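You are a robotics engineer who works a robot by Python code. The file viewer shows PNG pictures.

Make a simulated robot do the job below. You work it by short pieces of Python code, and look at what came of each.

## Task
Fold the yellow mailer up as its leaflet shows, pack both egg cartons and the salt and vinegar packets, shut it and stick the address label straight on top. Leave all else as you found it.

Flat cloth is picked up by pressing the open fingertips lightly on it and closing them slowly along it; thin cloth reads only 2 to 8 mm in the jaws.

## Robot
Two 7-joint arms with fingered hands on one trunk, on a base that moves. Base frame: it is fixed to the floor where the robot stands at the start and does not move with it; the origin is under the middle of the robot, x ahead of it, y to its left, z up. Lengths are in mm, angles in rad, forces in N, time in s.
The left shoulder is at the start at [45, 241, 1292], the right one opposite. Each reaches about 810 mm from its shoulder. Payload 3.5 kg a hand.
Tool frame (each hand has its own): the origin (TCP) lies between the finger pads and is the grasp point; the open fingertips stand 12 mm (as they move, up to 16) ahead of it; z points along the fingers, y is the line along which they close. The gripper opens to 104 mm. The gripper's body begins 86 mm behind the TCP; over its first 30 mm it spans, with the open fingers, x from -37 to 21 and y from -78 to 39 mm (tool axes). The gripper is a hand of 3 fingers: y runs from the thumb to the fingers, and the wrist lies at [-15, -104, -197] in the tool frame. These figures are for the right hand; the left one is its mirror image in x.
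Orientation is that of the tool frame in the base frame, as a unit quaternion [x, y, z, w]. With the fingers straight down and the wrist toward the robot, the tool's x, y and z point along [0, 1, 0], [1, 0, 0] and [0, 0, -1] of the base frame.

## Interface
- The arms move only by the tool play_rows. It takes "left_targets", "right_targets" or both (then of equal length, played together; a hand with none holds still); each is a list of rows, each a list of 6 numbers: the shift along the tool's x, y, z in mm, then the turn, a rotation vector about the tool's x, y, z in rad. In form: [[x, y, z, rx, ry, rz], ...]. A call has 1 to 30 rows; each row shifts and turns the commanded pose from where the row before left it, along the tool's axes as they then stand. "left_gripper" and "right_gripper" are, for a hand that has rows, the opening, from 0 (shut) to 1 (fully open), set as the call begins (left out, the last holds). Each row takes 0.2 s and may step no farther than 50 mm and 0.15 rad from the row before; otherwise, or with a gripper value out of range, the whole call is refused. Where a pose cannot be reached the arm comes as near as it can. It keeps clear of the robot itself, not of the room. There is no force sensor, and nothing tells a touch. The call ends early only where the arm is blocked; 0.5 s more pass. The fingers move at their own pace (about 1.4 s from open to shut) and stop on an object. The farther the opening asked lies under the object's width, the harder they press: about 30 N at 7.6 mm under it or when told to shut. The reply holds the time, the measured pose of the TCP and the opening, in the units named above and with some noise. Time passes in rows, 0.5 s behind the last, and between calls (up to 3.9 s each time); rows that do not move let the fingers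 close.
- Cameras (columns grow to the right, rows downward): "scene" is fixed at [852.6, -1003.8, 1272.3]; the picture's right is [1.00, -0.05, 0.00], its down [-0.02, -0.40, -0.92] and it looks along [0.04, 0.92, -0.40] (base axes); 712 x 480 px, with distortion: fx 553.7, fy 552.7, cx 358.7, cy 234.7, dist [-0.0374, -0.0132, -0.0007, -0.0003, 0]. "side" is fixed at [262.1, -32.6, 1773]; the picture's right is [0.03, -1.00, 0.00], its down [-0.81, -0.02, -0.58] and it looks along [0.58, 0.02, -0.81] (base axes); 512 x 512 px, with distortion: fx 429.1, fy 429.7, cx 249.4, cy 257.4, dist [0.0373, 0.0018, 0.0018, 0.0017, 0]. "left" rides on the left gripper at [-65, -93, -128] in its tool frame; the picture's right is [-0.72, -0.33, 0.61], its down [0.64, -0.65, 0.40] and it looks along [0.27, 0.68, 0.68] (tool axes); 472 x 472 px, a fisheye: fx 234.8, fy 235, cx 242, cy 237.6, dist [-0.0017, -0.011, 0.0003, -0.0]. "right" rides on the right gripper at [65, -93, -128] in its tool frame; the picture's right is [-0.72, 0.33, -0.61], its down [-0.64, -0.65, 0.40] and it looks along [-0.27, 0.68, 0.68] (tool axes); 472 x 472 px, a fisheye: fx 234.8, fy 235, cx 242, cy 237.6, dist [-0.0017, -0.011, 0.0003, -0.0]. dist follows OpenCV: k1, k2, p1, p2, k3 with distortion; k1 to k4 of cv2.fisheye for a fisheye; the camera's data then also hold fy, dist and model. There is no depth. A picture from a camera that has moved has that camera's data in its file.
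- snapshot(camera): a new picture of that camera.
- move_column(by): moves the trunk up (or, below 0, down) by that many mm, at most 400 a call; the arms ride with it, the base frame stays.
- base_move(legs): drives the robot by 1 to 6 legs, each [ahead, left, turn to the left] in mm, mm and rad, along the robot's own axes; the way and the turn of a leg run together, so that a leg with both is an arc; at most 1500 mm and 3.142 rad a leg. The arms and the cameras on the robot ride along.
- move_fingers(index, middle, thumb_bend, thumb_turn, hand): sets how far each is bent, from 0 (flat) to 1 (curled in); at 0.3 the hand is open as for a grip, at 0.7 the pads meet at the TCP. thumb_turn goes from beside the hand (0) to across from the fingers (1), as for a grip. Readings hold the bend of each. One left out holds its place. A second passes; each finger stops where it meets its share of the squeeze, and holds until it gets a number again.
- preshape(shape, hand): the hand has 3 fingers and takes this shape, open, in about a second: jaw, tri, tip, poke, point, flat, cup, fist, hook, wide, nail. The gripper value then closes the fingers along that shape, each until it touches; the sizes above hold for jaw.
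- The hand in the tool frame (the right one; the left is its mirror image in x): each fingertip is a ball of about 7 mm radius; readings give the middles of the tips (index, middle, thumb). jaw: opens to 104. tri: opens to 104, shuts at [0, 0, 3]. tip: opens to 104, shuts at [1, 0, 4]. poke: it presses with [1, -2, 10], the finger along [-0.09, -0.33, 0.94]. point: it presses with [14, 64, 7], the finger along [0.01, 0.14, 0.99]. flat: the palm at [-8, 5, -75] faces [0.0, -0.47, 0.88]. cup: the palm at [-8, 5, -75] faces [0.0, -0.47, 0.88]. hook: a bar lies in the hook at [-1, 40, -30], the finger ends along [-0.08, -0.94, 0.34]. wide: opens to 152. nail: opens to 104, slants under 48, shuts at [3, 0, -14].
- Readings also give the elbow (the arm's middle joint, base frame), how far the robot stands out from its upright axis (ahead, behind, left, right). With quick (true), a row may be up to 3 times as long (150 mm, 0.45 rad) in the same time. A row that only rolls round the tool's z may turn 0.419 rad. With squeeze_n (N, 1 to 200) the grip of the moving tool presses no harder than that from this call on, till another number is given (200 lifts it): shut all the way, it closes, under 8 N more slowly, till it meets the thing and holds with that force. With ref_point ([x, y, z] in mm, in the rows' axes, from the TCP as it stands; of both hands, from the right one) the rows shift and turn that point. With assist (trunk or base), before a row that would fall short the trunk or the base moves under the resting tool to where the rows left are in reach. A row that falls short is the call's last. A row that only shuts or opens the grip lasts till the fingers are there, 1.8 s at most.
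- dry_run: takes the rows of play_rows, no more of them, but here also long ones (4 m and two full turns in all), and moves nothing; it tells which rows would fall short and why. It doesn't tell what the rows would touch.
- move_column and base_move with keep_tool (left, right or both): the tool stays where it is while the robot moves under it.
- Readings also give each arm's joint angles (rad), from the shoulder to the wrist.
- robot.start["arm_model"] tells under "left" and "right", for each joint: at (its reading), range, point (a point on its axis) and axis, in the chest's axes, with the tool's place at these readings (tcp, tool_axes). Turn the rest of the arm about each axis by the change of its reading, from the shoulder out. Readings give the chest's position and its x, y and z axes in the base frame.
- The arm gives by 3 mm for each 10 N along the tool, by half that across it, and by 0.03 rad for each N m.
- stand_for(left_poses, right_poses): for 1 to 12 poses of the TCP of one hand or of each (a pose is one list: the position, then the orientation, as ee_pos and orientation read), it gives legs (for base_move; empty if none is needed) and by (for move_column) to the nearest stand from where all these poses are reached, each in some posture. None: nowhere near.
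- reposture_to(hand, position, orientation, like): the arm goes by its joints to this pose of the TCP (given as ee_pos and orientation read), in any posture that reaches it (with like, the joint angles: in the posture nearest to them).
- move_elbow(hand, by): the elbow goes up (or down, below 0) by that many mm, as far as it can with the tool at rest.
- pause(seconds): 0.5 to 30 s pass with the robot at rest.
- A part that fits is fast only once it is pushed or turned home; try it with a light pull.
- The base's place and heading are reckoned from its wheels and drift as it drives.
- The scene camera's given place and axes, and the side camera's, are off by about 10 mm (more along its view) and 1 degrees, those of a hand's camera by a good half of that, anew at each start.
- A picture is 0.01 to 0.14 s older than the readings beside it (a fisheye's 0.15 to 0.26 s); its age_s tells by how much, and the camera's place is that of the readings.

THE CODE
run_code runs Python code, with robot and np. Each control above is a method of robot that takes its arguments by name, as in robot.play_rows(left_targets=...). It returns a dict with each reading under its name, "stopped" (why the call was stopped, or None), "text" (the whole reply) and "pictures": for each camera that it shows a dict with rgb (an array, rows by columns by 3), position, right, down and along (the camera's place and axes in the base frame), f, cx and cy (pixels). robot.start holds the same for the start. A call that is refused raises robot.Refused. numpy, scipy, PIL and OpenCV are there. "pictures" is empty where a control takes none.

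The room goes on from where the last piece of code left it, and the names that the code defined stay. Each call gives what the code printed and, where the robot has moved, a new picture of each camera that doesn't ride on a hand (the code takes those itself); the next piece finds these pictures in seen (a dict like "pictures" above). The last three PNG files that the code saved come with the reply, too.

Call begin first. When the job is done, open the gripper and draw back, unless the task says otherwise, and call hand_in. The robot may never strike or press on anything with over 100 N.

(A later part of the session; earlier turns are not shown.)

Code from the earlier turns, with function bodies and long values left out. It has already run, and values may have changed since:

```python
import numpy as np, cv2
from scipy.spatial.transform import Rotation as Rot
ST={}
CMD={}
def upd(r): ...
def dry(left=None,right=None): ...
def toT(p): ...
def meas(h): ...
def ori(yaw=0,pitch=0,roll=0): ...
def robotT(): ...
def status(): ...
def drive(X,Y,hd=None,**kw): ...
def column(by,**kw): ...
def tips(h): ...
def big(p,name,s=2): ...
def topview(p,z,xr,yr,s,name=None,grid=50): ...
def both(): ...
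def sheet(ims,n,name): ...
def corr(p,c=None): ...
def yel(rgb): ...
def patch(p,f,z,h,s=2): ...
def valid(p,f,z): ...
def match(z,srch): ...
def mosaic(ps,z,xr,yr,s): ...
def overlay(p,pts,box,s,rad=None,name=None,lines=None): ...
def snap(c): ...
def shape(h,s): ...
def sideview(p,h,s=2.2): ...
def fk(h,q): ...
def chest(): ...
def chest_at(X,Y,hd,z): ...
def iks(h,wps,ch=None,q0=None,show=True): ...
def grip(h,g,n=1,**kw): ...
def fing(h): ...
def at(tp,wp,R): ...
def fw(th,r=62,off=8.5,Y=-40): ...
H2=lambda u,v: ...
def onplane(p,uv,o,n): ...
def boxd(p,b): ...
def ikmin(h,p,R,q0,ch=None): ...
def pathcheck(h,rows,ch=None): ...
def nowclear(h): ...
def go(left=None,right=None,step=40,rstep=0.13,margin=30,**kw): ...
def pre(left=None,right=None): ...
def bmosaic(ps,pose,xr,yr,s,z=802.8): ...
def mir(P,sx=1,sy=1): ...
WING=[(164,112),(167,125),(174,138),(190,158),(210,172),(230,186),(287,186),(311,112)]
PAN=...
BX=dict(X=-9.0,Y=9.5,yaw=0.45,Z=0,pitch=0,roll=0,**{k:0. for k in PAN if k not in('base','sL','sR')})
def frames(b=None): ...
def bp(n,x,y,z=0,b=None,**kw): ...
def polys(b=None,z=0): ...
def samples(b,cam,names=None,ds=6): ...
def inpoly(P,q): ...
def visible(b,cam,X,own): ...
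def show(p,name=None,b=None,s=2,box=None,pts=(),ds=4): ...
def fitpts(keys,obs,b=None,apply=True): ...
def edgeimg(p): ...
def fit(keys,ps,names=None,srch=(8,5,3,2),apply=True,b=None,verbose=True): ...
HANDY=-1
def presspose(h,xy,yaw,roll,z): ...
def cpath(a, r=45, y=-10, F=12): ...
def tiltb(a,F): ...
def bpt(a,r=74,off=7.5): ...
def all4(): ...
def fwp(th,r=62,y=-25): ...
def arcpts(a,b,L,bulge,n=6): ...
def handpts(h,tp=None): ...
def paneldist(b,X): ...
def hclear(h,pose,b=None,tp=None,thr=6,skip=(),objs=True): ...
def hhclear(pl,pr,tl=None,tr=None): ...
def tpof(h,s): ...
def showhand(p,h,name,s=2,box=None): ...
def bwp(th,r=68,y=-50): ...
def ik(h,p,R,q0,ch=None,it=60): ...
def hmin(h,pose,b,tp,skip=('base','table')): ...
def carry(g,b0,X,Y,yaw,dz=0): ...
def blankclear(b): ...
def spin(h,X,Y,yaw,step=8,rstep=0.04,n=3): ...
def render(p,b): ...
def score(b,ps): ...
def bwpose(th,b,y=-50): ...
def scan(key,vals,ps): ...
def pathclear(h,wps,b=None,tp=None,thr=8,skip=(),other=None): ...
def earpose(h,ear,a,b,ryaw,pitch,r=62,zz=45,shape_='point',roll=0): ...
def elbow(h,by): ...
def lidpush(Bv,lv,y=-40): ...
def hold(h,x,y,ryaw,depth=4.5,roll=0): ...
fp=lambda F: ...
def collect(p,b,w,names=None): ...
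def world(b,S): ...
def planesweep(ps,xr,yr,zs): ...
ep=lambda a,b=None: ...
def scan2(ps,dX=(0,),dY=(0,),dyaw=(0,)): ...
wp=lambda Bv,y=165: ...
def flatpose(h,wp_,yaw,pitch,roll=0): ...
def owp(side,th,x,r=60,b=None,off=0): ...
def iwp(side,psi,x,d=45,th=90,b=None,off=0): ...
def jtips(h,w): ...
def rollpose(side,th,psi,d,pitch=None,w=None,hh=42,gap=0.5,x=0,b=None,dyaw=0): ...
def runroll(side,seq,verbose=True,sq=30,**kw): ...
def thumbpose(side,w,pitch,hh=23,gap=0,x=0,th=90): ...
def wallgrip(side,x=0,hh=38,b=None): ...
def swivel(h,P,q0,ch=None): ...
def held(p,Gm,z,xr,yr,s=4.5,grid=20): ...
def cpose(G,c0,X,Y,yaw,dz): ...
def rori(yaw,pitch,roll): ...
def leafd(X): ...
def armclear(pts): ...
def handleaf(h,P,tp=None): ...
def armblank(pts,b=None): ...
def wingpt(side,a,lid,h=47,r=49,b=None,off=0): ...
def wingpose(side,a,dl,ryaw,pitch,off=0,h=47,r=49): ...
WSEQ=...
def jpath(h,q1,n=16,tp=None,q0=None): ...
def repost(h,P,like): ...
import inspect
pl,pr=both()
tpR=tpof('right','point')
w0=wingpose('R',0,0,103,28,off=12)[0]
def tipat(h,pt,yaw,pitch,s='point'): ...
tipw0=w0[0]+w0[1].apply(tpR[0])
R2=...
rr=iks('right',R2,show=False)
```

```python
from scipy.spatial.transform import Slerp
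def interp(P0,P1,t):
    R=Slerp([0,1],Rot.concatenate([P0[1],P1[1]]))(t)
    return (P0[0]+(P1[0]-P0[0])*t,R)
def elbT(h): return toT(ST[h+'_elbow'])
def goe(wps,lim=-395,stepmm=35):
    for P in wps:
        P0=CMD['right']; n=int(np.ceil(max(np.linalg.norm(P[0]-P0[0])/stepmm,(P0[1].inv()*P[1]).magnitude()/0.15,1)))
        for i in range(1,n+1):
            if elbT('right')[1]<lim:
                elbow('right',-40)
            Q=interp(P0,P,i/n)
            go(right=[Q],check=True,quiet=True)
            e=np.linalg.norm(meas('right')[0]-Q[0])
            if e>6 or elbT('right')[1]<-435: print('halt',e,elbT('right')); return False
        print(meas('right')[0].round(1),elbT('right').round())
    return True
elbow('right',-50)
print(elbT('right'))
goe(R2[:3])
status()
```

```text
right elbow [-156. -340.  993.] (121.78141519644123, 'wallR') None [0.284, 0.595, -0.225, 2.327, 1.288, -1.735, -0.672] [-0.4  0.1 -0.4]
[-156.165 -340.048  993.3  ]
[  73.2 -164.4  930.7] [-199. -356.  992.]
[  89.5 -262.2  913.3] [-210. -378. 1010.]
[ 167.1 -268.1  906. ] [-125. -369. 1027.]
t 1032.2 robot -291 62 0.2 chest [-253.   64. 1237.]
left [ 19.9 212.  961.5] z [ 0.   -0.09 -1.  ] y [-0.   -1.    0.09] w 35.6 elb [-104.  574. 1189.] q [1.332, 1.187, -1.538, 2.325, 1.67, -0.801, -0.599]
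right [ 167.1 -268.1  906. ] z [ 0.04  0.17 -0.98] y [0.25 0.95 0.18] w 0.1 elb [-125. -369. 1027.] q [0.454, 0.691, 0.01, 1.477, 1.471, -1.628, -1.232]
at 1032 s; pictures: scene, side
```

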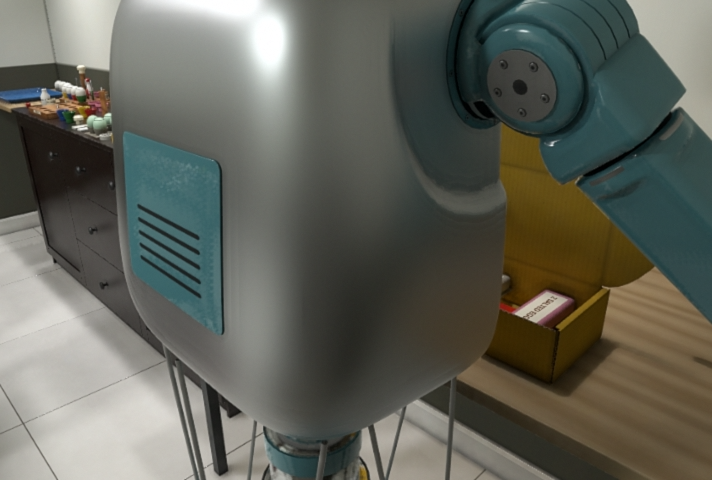

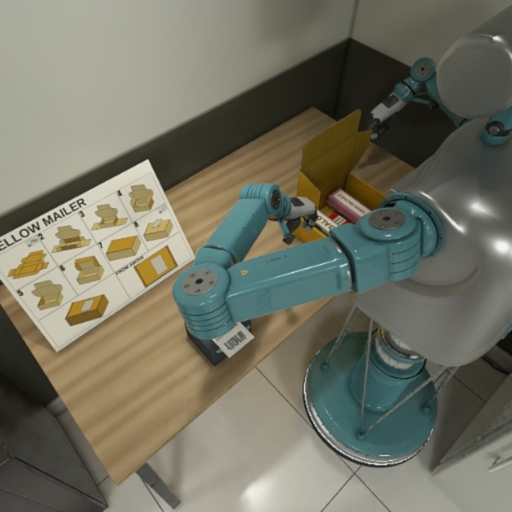

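```python
PLg=(bp('base',-55,-120.2,67),ori(BX['yaw']-90,0)); print(PLg[0])
L2=[(np.array([-5,190,950.]),ori(-90,0)),(PLg[0]+[0,0,55],PLg[1])]
pathclear('left',L2,tp=tpof('left',0.33),thr=30)
print(pre(left=L2)); _=iks('left',L2)
```

```text
[  -5.09  -120.896  869.8  ]
left path: [] other hand (151, 'middle', 'thumb_tip')
left ((183.28273728947622, 'printer'), np.float64(4.212356564951369e-13), array([  42.,  262., 1118.]), array([ 1.28, -0.05, -1.6 ,  1.74,  1.02, -1.  ,  0.25]))
every row is in reach
None
left [ -5. 190. 950.] err 0.0 q [ 1.21  1.08 -1.44  2.42  1.4  -0.92 -0.31] elb [ -84.  558. 1164.] wr [  10.  294. 1147.]
left [  -5. -121.  925.] err 0.0 q [ 1.18 -0.05 -1.52  1.74  0.98 -1.08  0.19] elb [  31.  261. 1094.] wr [  10.  -16. 1122.]
at 1032 s; pictures: scene, side
```

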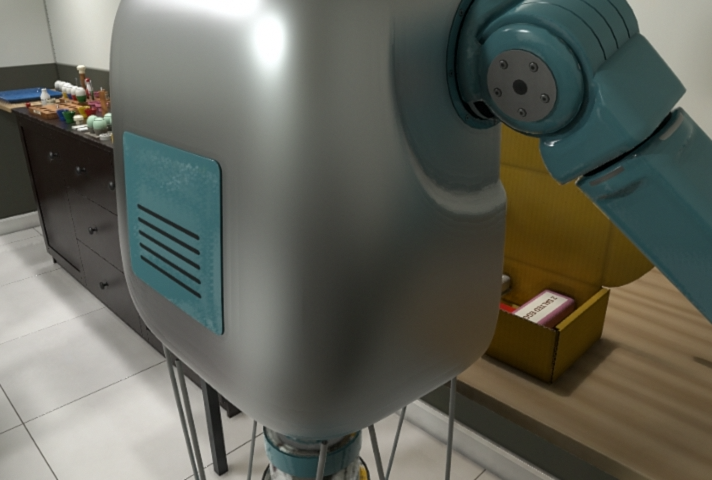

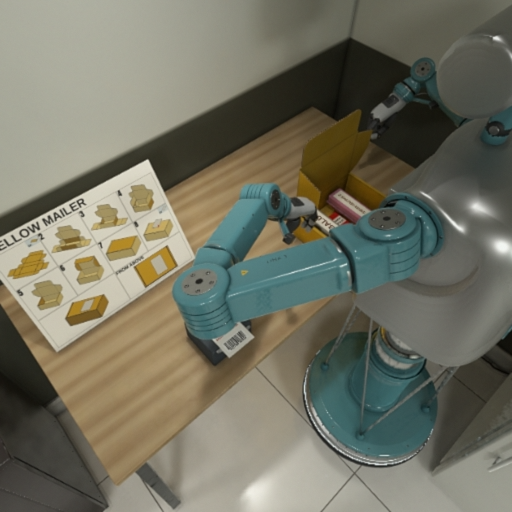

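```python
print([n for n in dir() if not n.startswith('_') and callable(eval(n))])
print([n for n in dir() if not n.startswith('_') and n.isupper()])
```

```text
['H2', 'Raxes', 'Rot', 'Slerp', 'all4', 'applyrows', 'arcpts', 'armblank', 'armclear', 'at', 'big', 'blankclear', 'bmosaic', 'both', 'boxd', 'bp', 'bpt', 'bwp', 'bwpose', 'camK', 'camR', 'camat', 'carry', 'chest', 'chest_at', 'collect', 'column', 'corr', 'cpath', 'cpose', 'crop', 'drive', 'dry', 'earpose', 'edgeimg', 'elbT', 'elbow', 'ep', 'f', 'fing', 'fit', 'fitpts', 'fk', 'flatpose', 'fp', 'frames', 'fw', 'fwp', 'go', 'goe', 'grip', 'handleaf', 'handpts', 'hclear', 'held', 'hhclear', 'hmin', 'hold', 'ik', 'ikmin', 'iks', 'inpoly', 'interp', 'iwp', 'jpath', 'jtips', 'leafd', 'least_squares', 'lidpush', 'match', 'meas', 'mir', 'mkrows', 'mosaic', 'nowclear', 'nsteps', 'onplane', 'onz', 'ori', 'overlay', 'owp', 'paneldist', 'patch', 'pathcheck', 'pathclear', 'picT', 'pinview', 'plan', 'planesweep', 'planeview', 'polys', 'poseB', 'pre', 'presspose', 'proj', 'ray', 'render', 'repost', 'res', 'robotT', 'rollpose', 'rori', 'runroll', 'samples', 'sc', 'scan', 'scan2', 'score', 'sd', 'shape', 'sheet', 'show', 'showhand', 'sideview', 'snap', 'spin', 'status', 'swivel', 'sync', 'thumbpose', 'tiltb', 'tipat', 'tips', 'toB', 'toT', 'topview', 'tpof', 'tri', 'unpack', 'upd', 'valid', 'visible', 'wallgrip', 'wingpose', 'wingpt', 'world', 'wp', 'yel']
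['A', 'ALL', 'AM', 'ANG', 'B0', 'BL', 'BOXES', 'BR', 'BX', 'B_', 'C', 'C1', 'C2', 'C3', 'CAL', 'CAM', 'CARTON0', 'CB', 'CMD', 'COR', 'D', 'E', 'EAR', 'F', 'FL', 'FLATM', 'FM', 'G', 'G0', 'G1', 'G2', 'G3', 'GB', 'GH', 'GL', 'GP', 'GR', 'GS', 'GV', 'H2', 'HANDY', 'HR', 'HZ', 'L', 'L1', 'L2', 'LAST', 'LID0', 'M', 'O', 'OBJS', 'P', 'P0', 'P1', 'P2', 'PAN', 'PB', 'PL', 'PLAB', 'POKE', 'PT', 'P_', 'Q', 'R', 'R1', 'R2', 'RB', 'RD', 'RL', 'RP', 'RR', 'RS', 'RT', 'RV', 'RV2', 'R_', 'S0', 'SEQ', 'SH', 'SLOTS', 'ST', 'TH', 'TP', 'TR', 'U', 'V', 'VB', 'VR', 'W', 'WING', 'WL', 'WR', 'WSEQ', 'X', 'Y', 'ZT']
at 1032 s; pictures: none, as the robot has not moved
```

```python
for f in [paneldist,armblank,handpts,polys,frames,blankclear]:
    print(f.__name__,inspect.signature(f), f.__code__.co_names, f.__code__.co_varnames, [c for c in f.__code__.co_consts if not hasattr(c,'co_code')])
print(HANDY)
print(WING)
print(PAN['tuck'], PAN['wL'], PAN['lid'])
```

```text
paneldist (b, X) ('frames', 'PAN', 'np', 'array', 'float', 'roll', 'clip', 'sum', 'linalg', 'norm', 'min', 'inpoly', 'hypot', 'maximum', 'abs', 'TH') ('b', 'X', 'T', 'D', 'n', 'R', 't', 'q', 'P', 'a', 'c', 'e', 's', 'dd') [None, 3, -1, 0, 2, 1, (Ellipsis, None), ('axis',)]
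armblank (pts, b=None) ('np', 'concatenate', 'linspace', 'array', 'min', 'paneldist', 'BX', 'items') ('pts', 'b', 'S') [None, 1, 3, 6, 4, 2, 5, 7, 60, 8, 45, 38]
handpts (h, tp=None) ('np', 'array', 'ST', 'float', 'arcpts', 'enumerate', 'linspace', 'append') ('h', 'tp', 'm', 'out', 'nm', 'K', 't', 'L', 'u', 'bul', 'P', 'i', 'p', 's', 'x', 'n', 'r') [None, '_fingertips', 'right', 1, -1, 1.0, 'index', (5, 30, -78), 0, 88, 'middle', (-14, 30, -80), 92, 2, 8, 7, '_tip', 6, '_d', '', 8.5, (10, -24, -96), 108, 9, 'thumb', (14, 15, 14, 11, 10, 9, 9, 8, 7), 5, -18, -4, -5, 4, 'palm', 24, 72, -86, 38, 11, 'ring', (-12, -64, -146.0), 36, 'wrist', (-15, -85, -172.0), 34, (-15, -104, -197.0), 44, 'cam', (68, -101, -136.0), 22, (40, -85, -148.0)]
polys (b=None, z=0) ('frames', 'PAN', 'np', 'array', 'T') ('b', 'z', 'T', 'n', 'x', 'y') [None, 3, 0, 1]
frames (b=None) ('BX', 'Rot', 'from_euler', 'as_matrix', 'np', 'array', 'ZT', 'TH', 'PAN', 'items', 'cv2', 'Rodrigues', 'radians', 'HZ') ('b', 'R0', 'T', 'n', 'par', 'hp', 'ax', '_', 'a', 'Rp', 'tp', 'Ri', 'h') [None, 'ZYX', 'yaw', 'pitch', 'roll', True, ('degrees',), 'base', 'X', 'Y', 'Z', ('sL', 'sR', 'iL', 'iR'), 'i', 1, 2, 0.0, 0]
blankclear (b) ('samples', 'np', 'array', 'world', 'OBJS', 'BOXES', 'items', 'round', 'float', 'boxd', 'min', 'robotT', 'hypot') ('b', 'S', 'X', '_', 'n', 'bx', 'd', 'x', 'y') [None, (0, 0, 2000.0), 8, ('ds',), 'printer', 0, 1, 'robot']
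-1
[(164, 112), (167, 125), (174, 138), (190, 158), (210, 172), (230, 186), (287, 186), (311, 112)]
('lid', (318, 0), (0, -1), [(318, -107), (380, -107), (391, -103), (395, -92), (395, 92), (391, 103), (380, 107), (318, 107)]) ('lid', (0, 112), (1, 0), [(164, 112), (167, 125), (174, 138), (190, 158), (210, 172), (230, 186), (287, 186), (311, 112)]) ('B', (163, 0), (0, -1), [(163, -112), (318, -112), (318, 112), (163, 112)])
at 1032 s; pictures: none, as the robot has not moved
```

```python
bl=dict(BX); bl['lid']=14
rr=iks('left',L2+[PLg])
print(armblank(rr[-1][2],bl), armblank(rr[-2][2],BX))
for s,q,pts in swivel('left',PLg,rr[-1][0]):
    print(s,q.round(2),pts[3].round(),armblank(pts,bl))
```

```text
left [ -5. 190. 950.] err 0.0 q [ 1.21  1.08 -1.44  2.42  1.4  -0.92 -0.31] elb [ -84.  558. 1164.] wr [  10.  294. 1147.]
left [  -5. -121.  925.] err 0.0 q [ 1.18 -0.05 -1.52  1.74  0.98 -1.08  0.19] elb [  31.  261. 1094.] wr [  10.  -16. 1122.]
left [  -5. -121.  870.] err 0.0 q [ 1.02 -0.04 -1.52  1.65  0.87 -1.04  0.08] elb [   5.  263. 1054.] wr [  10.  -16. 1067.]
(18, 'wL') (44, 'wL')
-9 [ 1.86 -0.37 -2.32  1.65  0.79 -0.22  1.19] [  39.  177. 1267.] (22, 'tuck')
-8 [ 1.82 -0.33 -2.28  1.65  0.9  -0.26  1.02] [  44.  187. 1257.] (20, 'tuck')
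-7 [ 1.76 -0.28 -2.23  1.65  0.99 -0.33  0.86] [  50.  199. 1242.] (15, 'tuck')
-6 [ 1.68 -0.23 -2.15  1.65  1.04 -0.41  0.71] [  55.  213. 1221.] (9, 'tuck')
-5 [ 1.59 -0.17 -2.06  1.65  1.06 -0.51  0.58] [  57.  228. 1196.] (5, 'tuck')
-4 [ 1.48 -0.12 -1.96  1.65  1.05 -0.62  0.47] [  55.  241. 1167.] (2, 'tuck')
-3 [ 1.37 -0.08 -1.86  1.65  1.02 -0.73  0.36] [  48.  252. 1138.] (8, 'tuck')
-2 [ 1.26 -0.06 -1.75  1.65  0.98 -0.84  0.27] [  38.  259. 1108.] (17, 'tuck')
-1 [ 1.14 -0.04 -1.64  1.65  0.93 -0.94  0.17] [  23.  263. 1080.] (26, 'wL')
1 [ 0.9  -0.05 -1.41  1.65  0.81 -1.13 -0.02] [ -16.  260. 1030.] (12, 'wL')
2 [ 0.79 -0.08 -1.3   1.65  0.74 -1.22 -0.11] [ -39.  253. 1009.] (12, 'wL')
3 [ 0.68 -0.12 -1.2   1.65  0.66 -1.3  -0.22] [-64. 243. 992.] (20, 'wL')
4 [ 0.57 -0.17 -1.09  1.65  0.58 -1.38 -0.32] [-90. 230. 979.] (30, 'wL')
5 [ 0.47 -0.22 -1.    1.65  0.49 -1.44 -0.43] [-117.  214.  970.] (42, 'wL')
6 [ 0.37 -0.29 -0.9   1.65  0.39 -1.49 -0.55] [-143.  196.  967.] (44, 'tuck')
7 [ 0.27 -0.37 -0.82  1.65  0.29 -1.54 -0.66] [-168.  176.  968.] (44, 'tuck')
at 1032 s; pictures: none, as the robot has not moved
```

```python
for roll in [0,6,10,14]:
    Pg=(PLg[0],rori(BX['yaw']-90,0,roll))
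    W=[(np.array([-5,190,950.]),ori(-90,0)),(np.array([-5,0,935.]),Pg[1]),(Pg[0]+[0,0,50],Pg[1]),Pg]
    rr=iks('left',W,show=False)
    print(roll,rr[-1][2][5].round(),rr[-1][2][3].round(),[armblank(r[2],BX) for r in rr[:-1]],armblank(rr[-1][2],bl), hclear('left',Pg,BX,tpof('left',0.33),12))
    pre(left=W)
```

```text
0 [  10.  -16. 1067.] [   4.  263. 1052.] [(147, 'wL'), (63, 'wL'), (40, 'wL')] (18, 'wL') middle_tip~oR:12 index_tip~oR:12
left ((183.6223906073995, 'printer'), np.float64(5.539047916439604e-13), array([  29.,  262., 1091.]), array([ 1.18, -0.05, -1.68,  1.65,  0.95, -0.9 ,  0.21]))
every row is in reach
6 [ -11.  -16. 1068.] [  -1.  262. 1046.] [(147, 'wL'), (72, 'wL'), (38, 'wL')] (20, 'wL') thumb~F:11 index_tip~oR:12 middle_tip~oR:12
left ((177.97583303358792, 'printer'), np.float64(4.4602794788790346e-13), array([  26.,  261., 1085.]), array([ 1.16, -0.05, -1.69,  1.71,  0.79, -0.96,  0.27]))
every row is in reach
10 [ -25.  -16. 1067.] [  -6.  262. 1040.] [(147, 'wL'), (78, 'wL'), (37, 'wL')] (20, 'wL') thumb~F:9 middle_tip~oR:12 index_tip~oR:12
left ((173.38139213968392, 'printer'), np.float64(4.756078718294438e-13), array([  23.,  259., 1080.]), array([ 1.14, -0.06, -1.7 ,  1.74,  0.68, -1.  ,  0.31]))
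left hand would fall short: row 2, 3, 4 (row 2: the arm would meet the robot's body; short by 10.0 mm and 0.017 rad; another posture of the arm reaches the last pose; with assist the robot looks for a place from which the rows are in reach)
14 [ -38.  -16. 1065.] [ -12.  260. 1034.] [(147, 'wL'), (85, 'wL'), (35, 'wL')] (21, 'wL') thumb~F:8 middle_tip~oR:12 index_tip~oR:12
left ((168.26344378297935, 'printer'), np.float64(5.061822296563488e-13), array([  19.,  257., 1075.]), array([ 1.13, -0.06, -1.71,  1.77,  0.58, -1.04,  0.33]))
left hand would fall short: row 2, 3, 4 (row 2: the arm would meet the robot's body; short by 28.0 mm and 0.035 rad; another posture of the arm reaches the last pose; with assist the robot looks for a place from which the rows are in reach)
at 1032 s; pictures: scene, side
```

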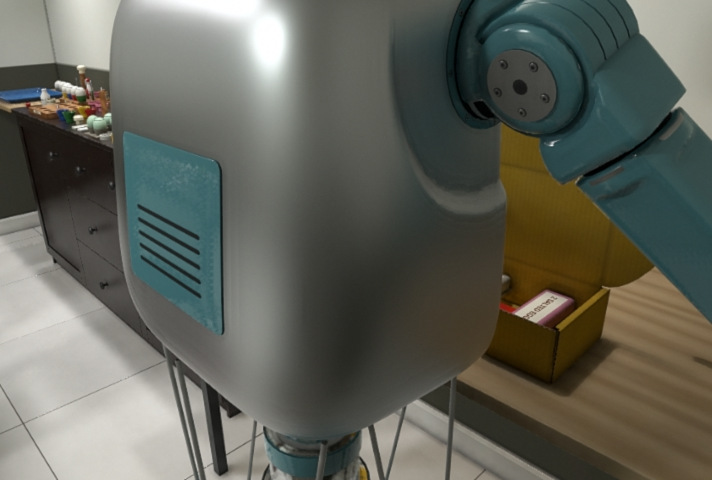

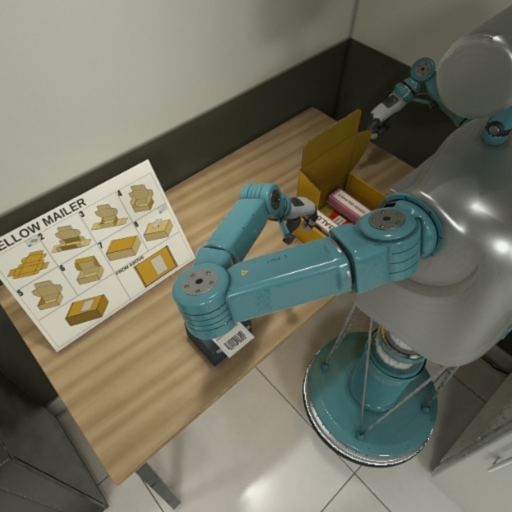

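```python
Pg=(PLg[0],rori(BX['yaw']-90,0,4))
W=[(np.array([-5,190,950.]),ori(-90,0)),(np.array([-5,0,935.]),Pg[1]),(Pg[0]+[0,0,42],Pg[1])]
go(left=W,check=True)
status()
def armnow(h,b=None):
    r=iks(h,[meas(h)],show=False)[0]; return armblank(r[2],b or BX)
print(armnow('left'))
pl,pr=both()
fit(['X','Y','yaw','lid','wR'],[pl,pr])
show(pl,'pl.png',BX); show(pr,'pr.png',BX)
```

```text
left at [  -6.  -122.3  911.4] err [-0.9 -1.4 -0.4] rot [ 0.003 -0.004 -0.004] w 35.6
t 1034.6 robot -291 62 0.2 chest [-253.   63. 1237.]
left [  -6.  -122.3  911.4] z [ 0.07  0.   -1.  ] y [-0. -1. -0.] w 35.6 elb [  34.  262. 1103.] q [1.225, -0.059, -1.618, 1.752, 0.895, -1.026, 0.267]
right [ 166.7 -266.9  908.1] z [ 0.05  0.17 -0.98] y [0.26 0.95 0.17] w 0.1 elb [-125. -369. 1027.] q [0.452, 0.689, 0.012, 1.482, 1.47, -1.627, -1.229]
(36, 'wL')
{'X': 47.7, 'Y': 0.1, 'yaw': 0.1, 'lid': 4.3, 'wR': 3.0} n 1171 med 0.49
at 1036 s; pictures: scene, side, pl.png, pr.png
```

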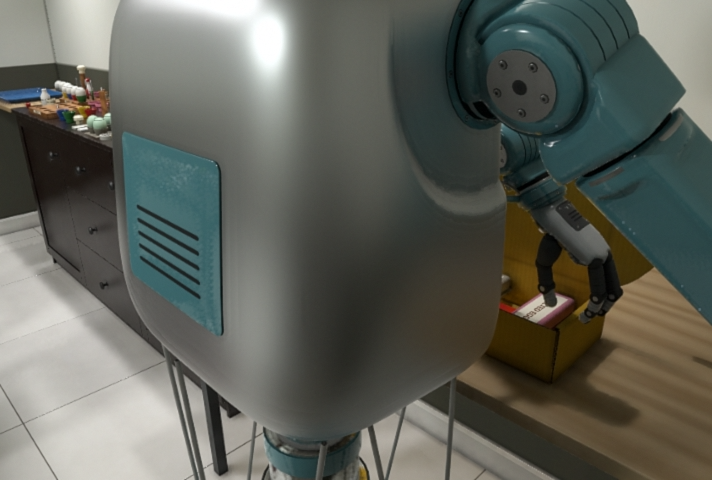

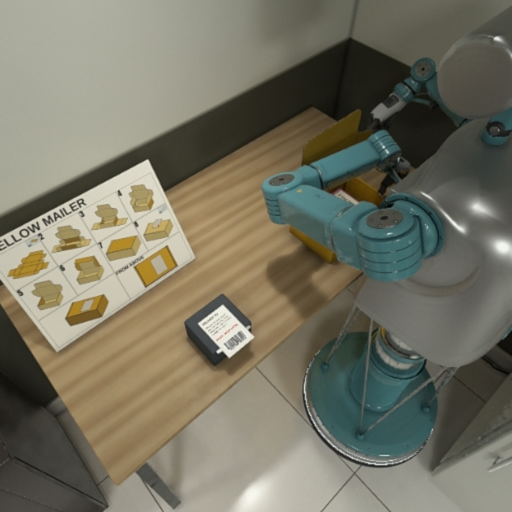

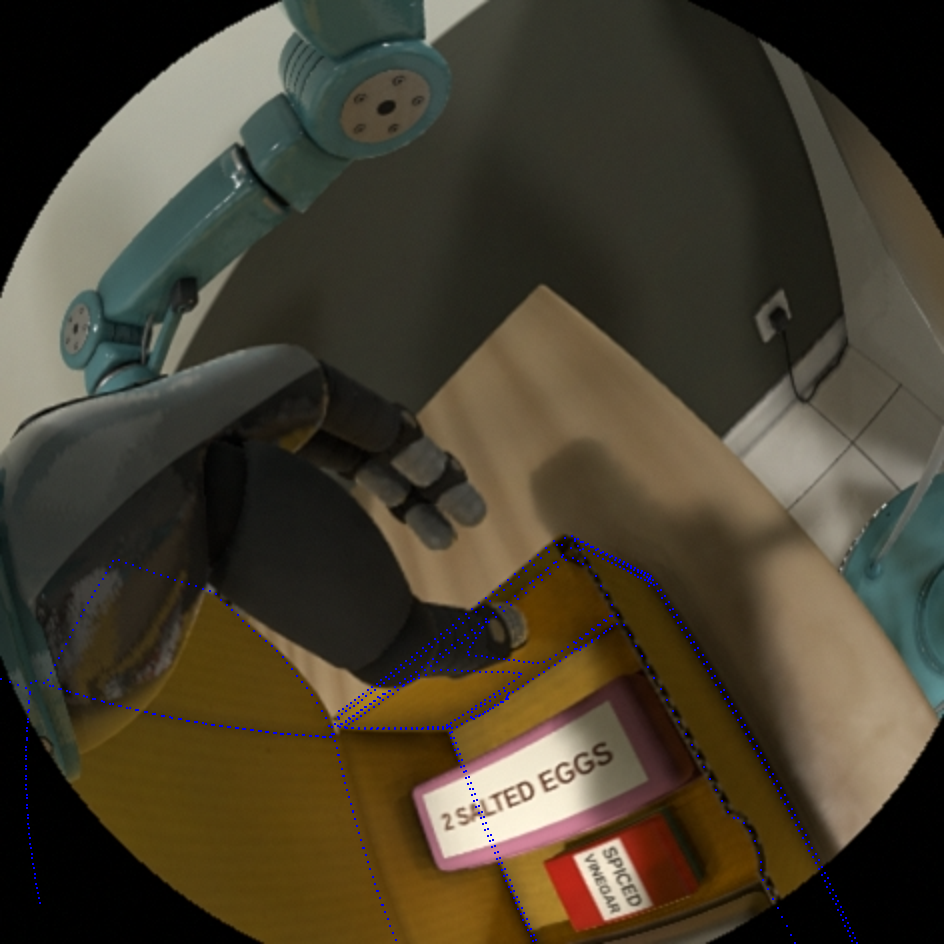

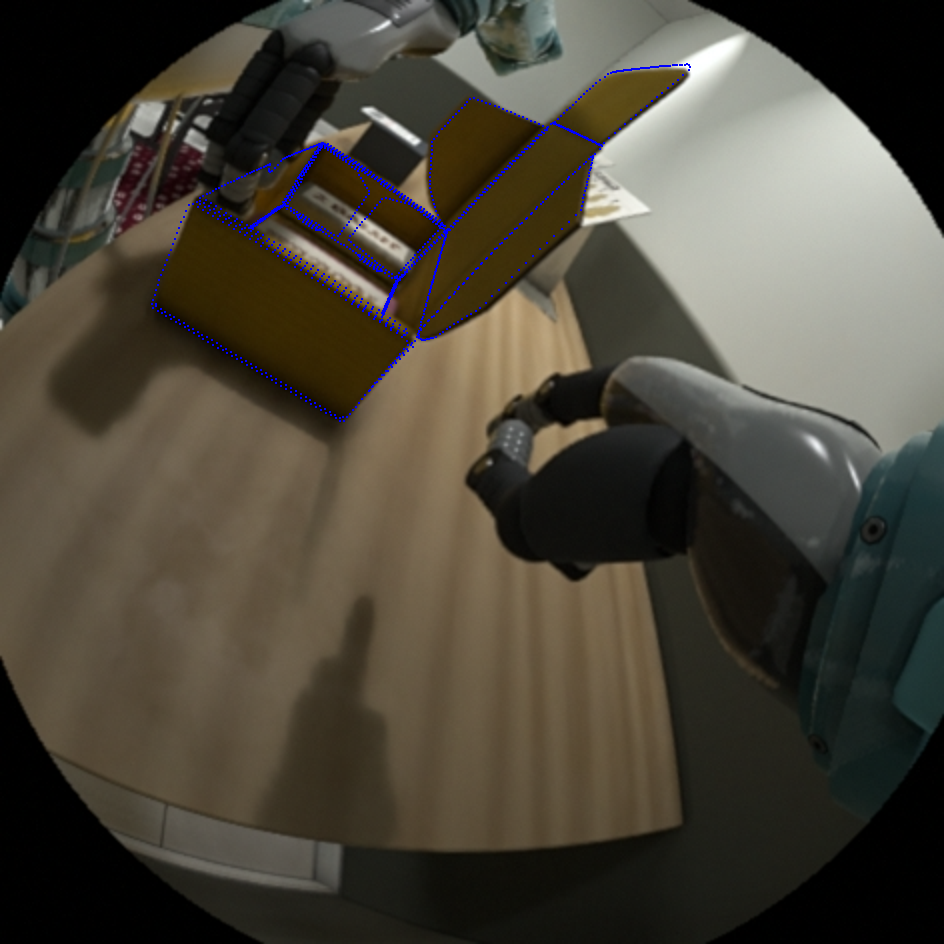

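```python
Pg=(bp('base',-54,-120.2,67)+[0.5,1.0,0],rori(BX['yaw']-90,0,4))
print(hclear('left',Pg,BX,tpof('left',0.33),14))
go(left=[Pg],check=True,step=15)
grip('left',0,3,squeeze_n=15)
print(meas('left')[0].round(1),tips('left'),armnow('left',bl))
BX['wR']=0
w0=wingpose('R',0,4,103,28,off=12)[0]
R3=[tipat('right',(185,-190,925),90,14),tipat('right',tipw0+[3,-12,0],100,22),w0]
pathclear('right',R3,tp=tpR,thr=30)
goe(R3)
pl,pr=both()
fit(['X','Y','yaw','lid'],[pl,pr])
show(pl,'pl.png',BX); show(pr,'pr.png',BX)
```

```text
index_tip~oR:11 middle_tip~oR:11 thumb~F:13 thumb_tip~iR:14
left at [  -4.7 -119.8  867.7] err [ 0.9 -0.6 -2.1] rot [ 0.001 -0.004 -0.004] w 35.6
[  -4.9 -120.1  867.6] [[ -10.909 -127.699  862.858]
 [   6.522 -129.21   864.432]
 [  -5.034 -109.203  863.574]] (19, 'wL')
right path: [('index_tip~wR', 13.0), ('index_d~wR', 14.0), ('index~wR', 17.0), ('thumb_tip~wR', 25.0)] other hand (132, 'palm', 'index_tip')
[ 196.9 -249.9  907.6] [ -60. -344. 1050.]
[ 183.7 -230.3  905.8] [ -43. -334. 1058.]
[ 177.9 -211.1  901.1] [ -35. -327. 1062.]
{'X': 46.7, 'Y': -1.8, 'yaw': 2.0, 'lid': 3.9} n 1137 med 0.53
at 1043 s; pictures: scene, side, pl.png, pr.png
```

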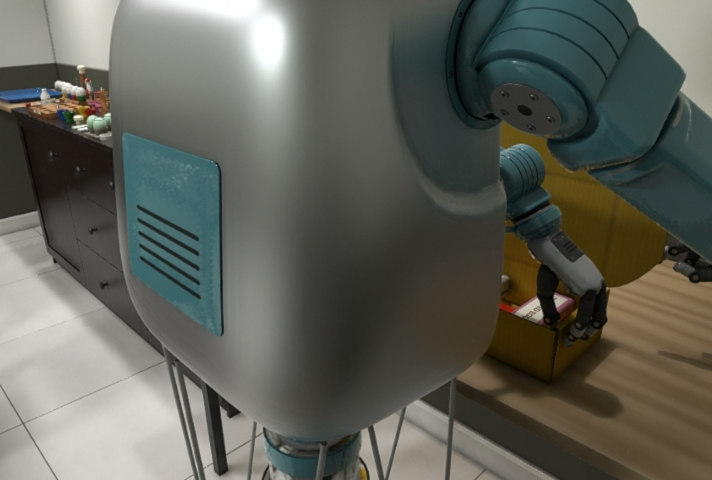

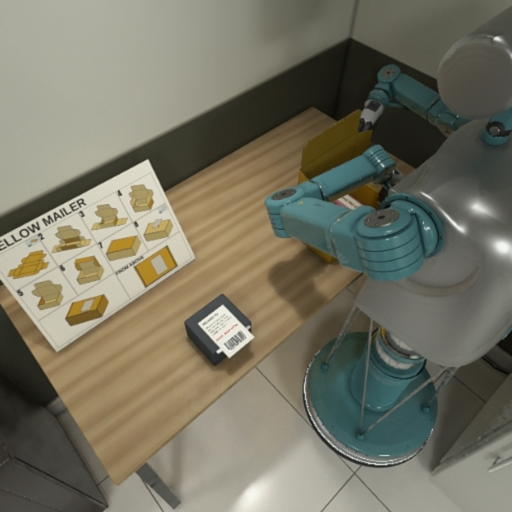

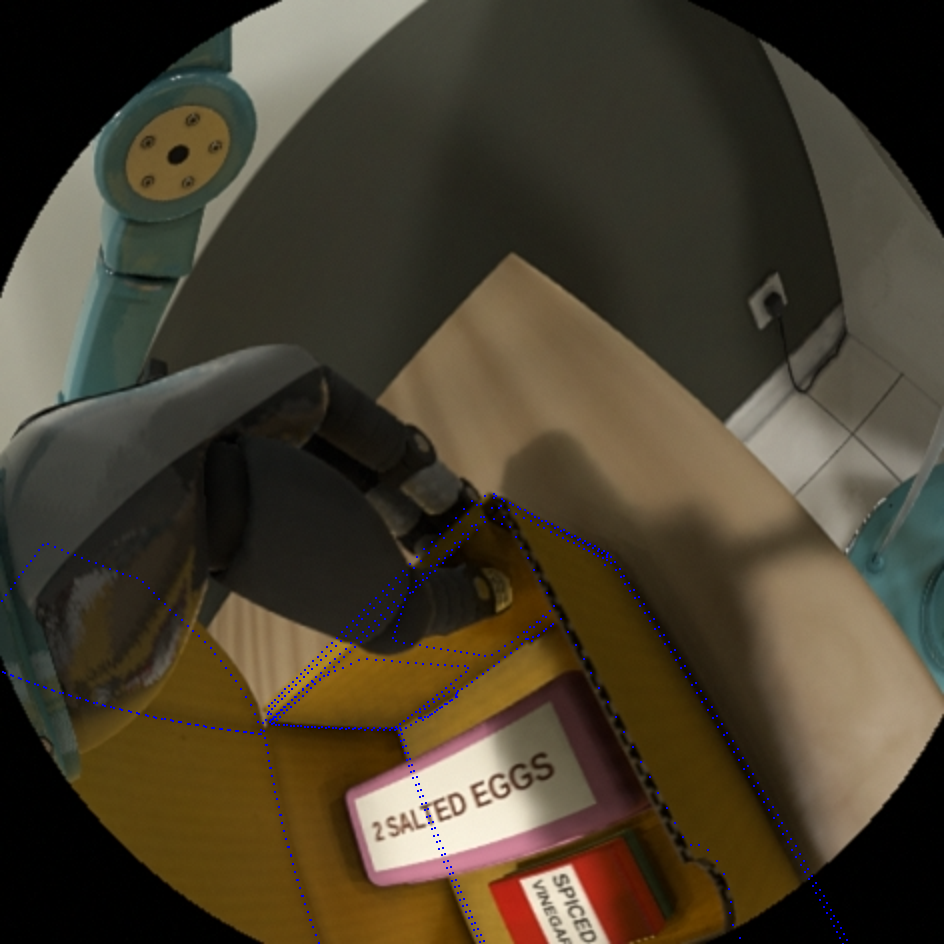

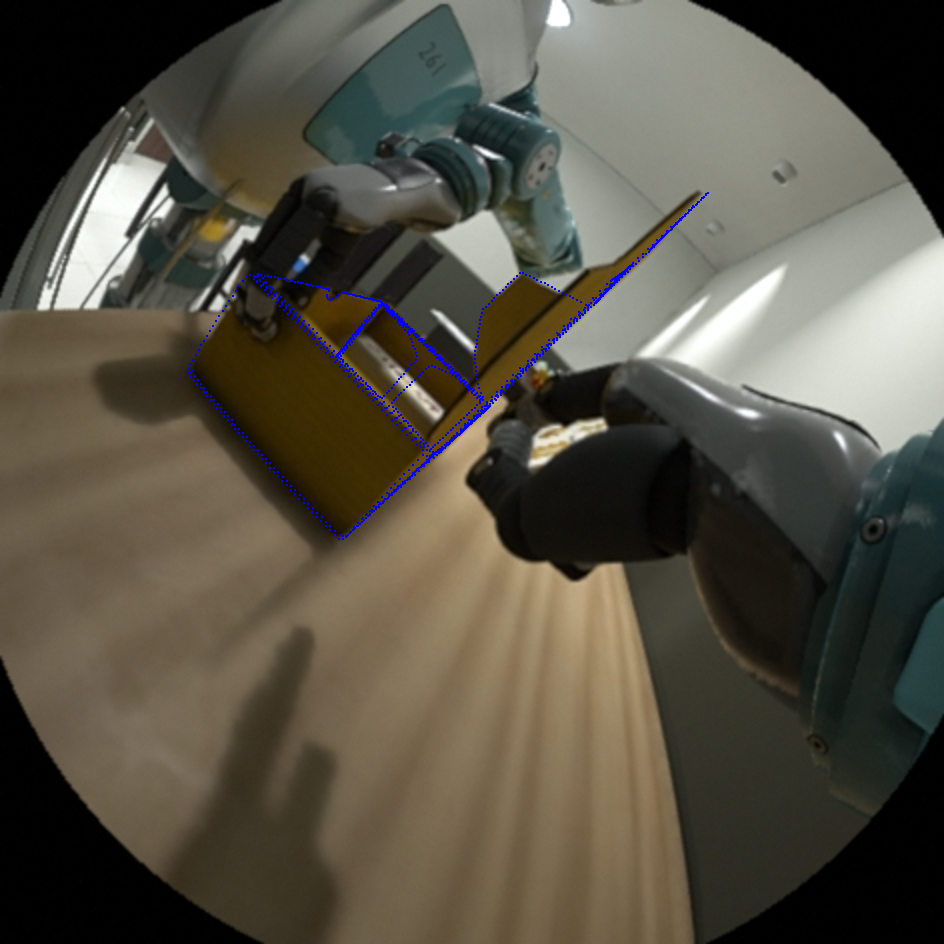

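```python
fit(['wR','lid','yaw'],[pl,pr],apply=False)
BX['yaw']=1.2; BX['Y']=-1.0
W=[wingpose('R',a,max(dl,4) if a==0 else dl,ry,pt)[0] for a,dl,ry,pt in WSEQ]
go(right=W[:5],check=True,step=12)
pl,pr=both()
b=dict(BX); b['wR']=60; b['lid']=10
b2=fit(['wR','lid','X','Y','yaw'],[pl,pr],b=b,apply=False)
print(b2); status()
show(pl,'pl.png',b); show(pr,'pr.png',b)
```

```text
{'wR': -3.6, 'lid': 3.6, 'yaw': 1.8} n 905 med 0.5
right at [ 109.1 -198.3  896.2] err [-0.6  0.3 -2.1] rot [ 0.005  0.003 -0.007] w 95.7
{'wR': 63.4, 'lid': 11.3, 'X': 48.4, 'Y': -1.6, 'yaw': 0.4} n 854 med 0.66
{'wR': 63.4, 'lid': 11.3, 'X': 48.4, 'Y': -1.6, 'yaw': 0.4}
t 1046.7 robot -291 62 0.2 chest [-253.   63. 1237.]
left [  -4.7 -120.3  868.2] z [ 0.08  0.   -1.  ] y [-0. -1. -0.] w 5.5 elb [  20.  260. 1072.] q [1.108, -0.045, -1.637, 1.684, 0.815, -0.977, 0.197]
right [ 109.2 -198.2  896.2] z [-0.04  0.47 -0.88] y [-0.08  0.88  0.47] w 95.7 elb [-140. -378. 1029.] q [0.403, 0.749, -0.213, 1.422, 1.915, -1.621, -1.543]
at 1047 s; pictures: scene, side, pl.png, pr.png
```

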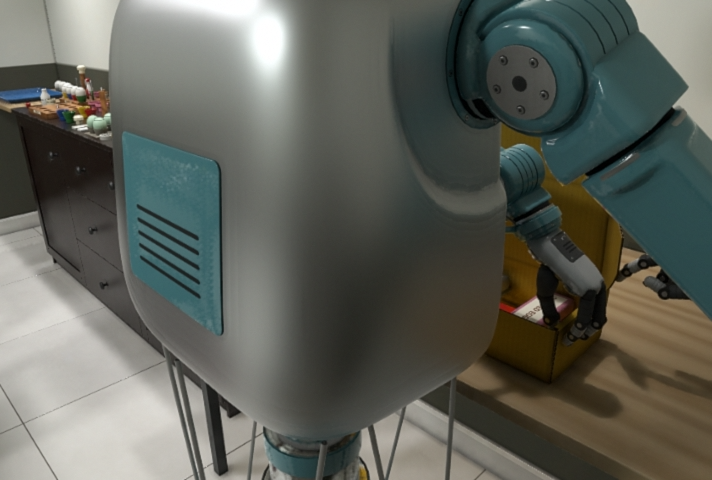

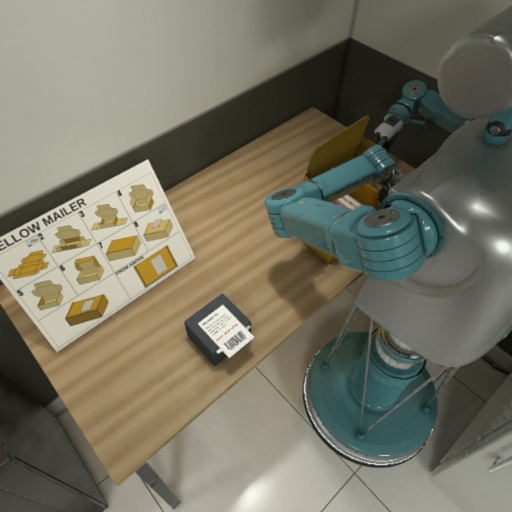

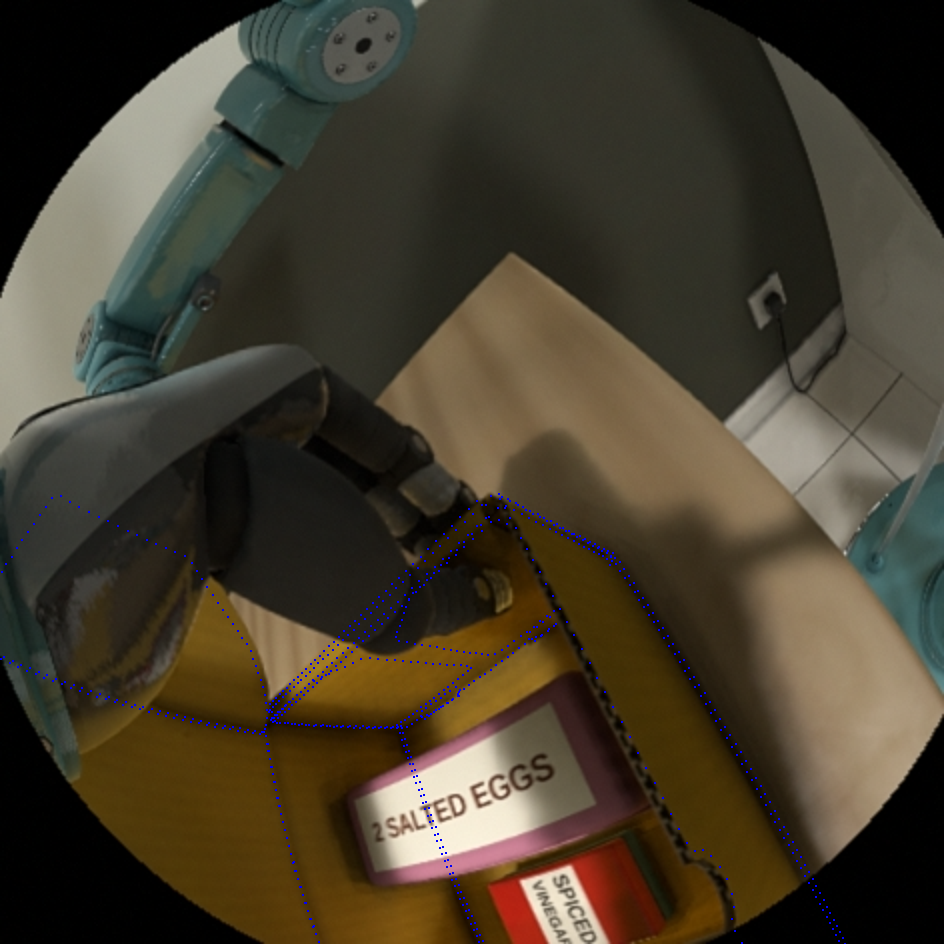

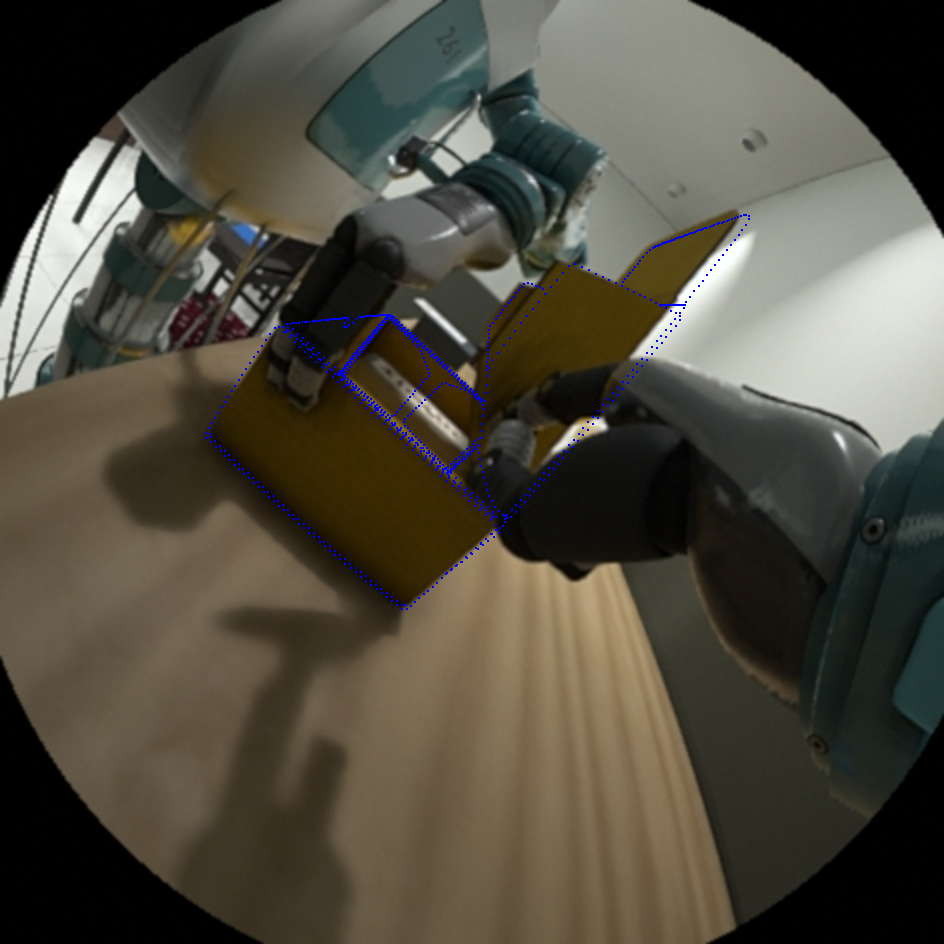

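```python
BX['yaw']=0.6; BX['Y']=-1.2; BX['X']=47.7
W=[wingpose('R',a,dl,ry,pt)[0] for a,dl,ry,pt in WSEQ]
print([hhclear(CMD['left'],w) for w in W[5:]])
b=dict(BX); b['wR']=119; b['lid']=-5
print(hclear('left',CMD['left'],b,None,25))
go(right=W[5:],check=True,step=10)
t0=ST['time'] if 'time' in ST else None
pl,pr=both()
pl1,pr1=pl,pr
upd(robot.pause(seconds=2.0))
back=[W[7],W[6],wingpose('R',70,2,88,29,off=4)[0],wingpose('R',70,2,88,29,off=25)[0]]
go(right=back,check=True,step=12)
pl,pr=both()
b=dict(BX); b['wR']=115; b['lid']=-3
print(fit(['wR','lid'],[pl1,pr1],b=b,apply=False))
for a in [80,85,88,91,94,97,100,105]:
    b=dict(BX); b['wR']=a; print(a,score(b,[pl]),score(b,[pr]))
BX['wR']=92
show(pl1,'pl1.png',dict(BX,wR=119,lid=-3)); show(pl,'pl.png',BX); show(pr,'pr.png',BX)
```

```text
[(64, 'palm', 'index_d'), (60, 'palm', 'thumb_tip'), (57, 'palm', 'thumb_tip'), (58, 'middle', 'thumb')]
middle_tip~oR:-7 index_tip~oR:-6 middle_tip~eFR:-3 index_tip~eFR:-2 index_d~oR:-0 middle_d~oR:1 middle_tip~iR:1 index_tip~iR:1 thumb_tip~iR:2 index_d~sR:3 index_d~eFR:4 middle_d~sR:4 middle_d~eFR:5 thumb_tip~eFR:5 index~oR:6 index_d~iR:7 index~sR:7 middle_d~iR:8 middle~oR:8 middle_tip~sR:9 thumb_d~iR:9 thumb_tip~oR:9 middle~sR:9 index_tip~sR:10 index~eFR:10 thumb_d~sR:11 index_tip~F:11 thumb~F:12 thumb_tip~sR:12 thumb_d~eFR:12 middle~eFR:13 index_d~F:13 index~iR:13 thumb_d~F:14 thumb~iR:15 middle~iR:16 thumb~sR:16 thumb_d~oR:16 thumb_tip~F:17 index~F:17 thumb~eFR:19 thumb~oR:22 thumb_d~pink:24
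right at [  97.1 -149.9  901.8] err [-1.1 -0.6 -0.7] rot [ 0.004 -0.     0.007] w 0.2
right at [ 114.3 -215.7  901.5] err [ 0.5  1.  -1.8] rot [ 0.002  0.    -0.004] w 0.0
right clearance now (56.267355555797394, 'wallR') [-154. -387. 1033.]
{'wR': 115.0, 'lid': -0.0} n 784 med 0.53
{'wR': 115.0, 'lid': -0.0}
80 27538 14181
85 27943 14184
88 28154 14184
91 28263 14186
94 28318 14175
97 28324 14174
100 28285 14195
105 28182 14160
at 1055 s; pictures: scene, side, pl1.png, pl.png, pr.png
```

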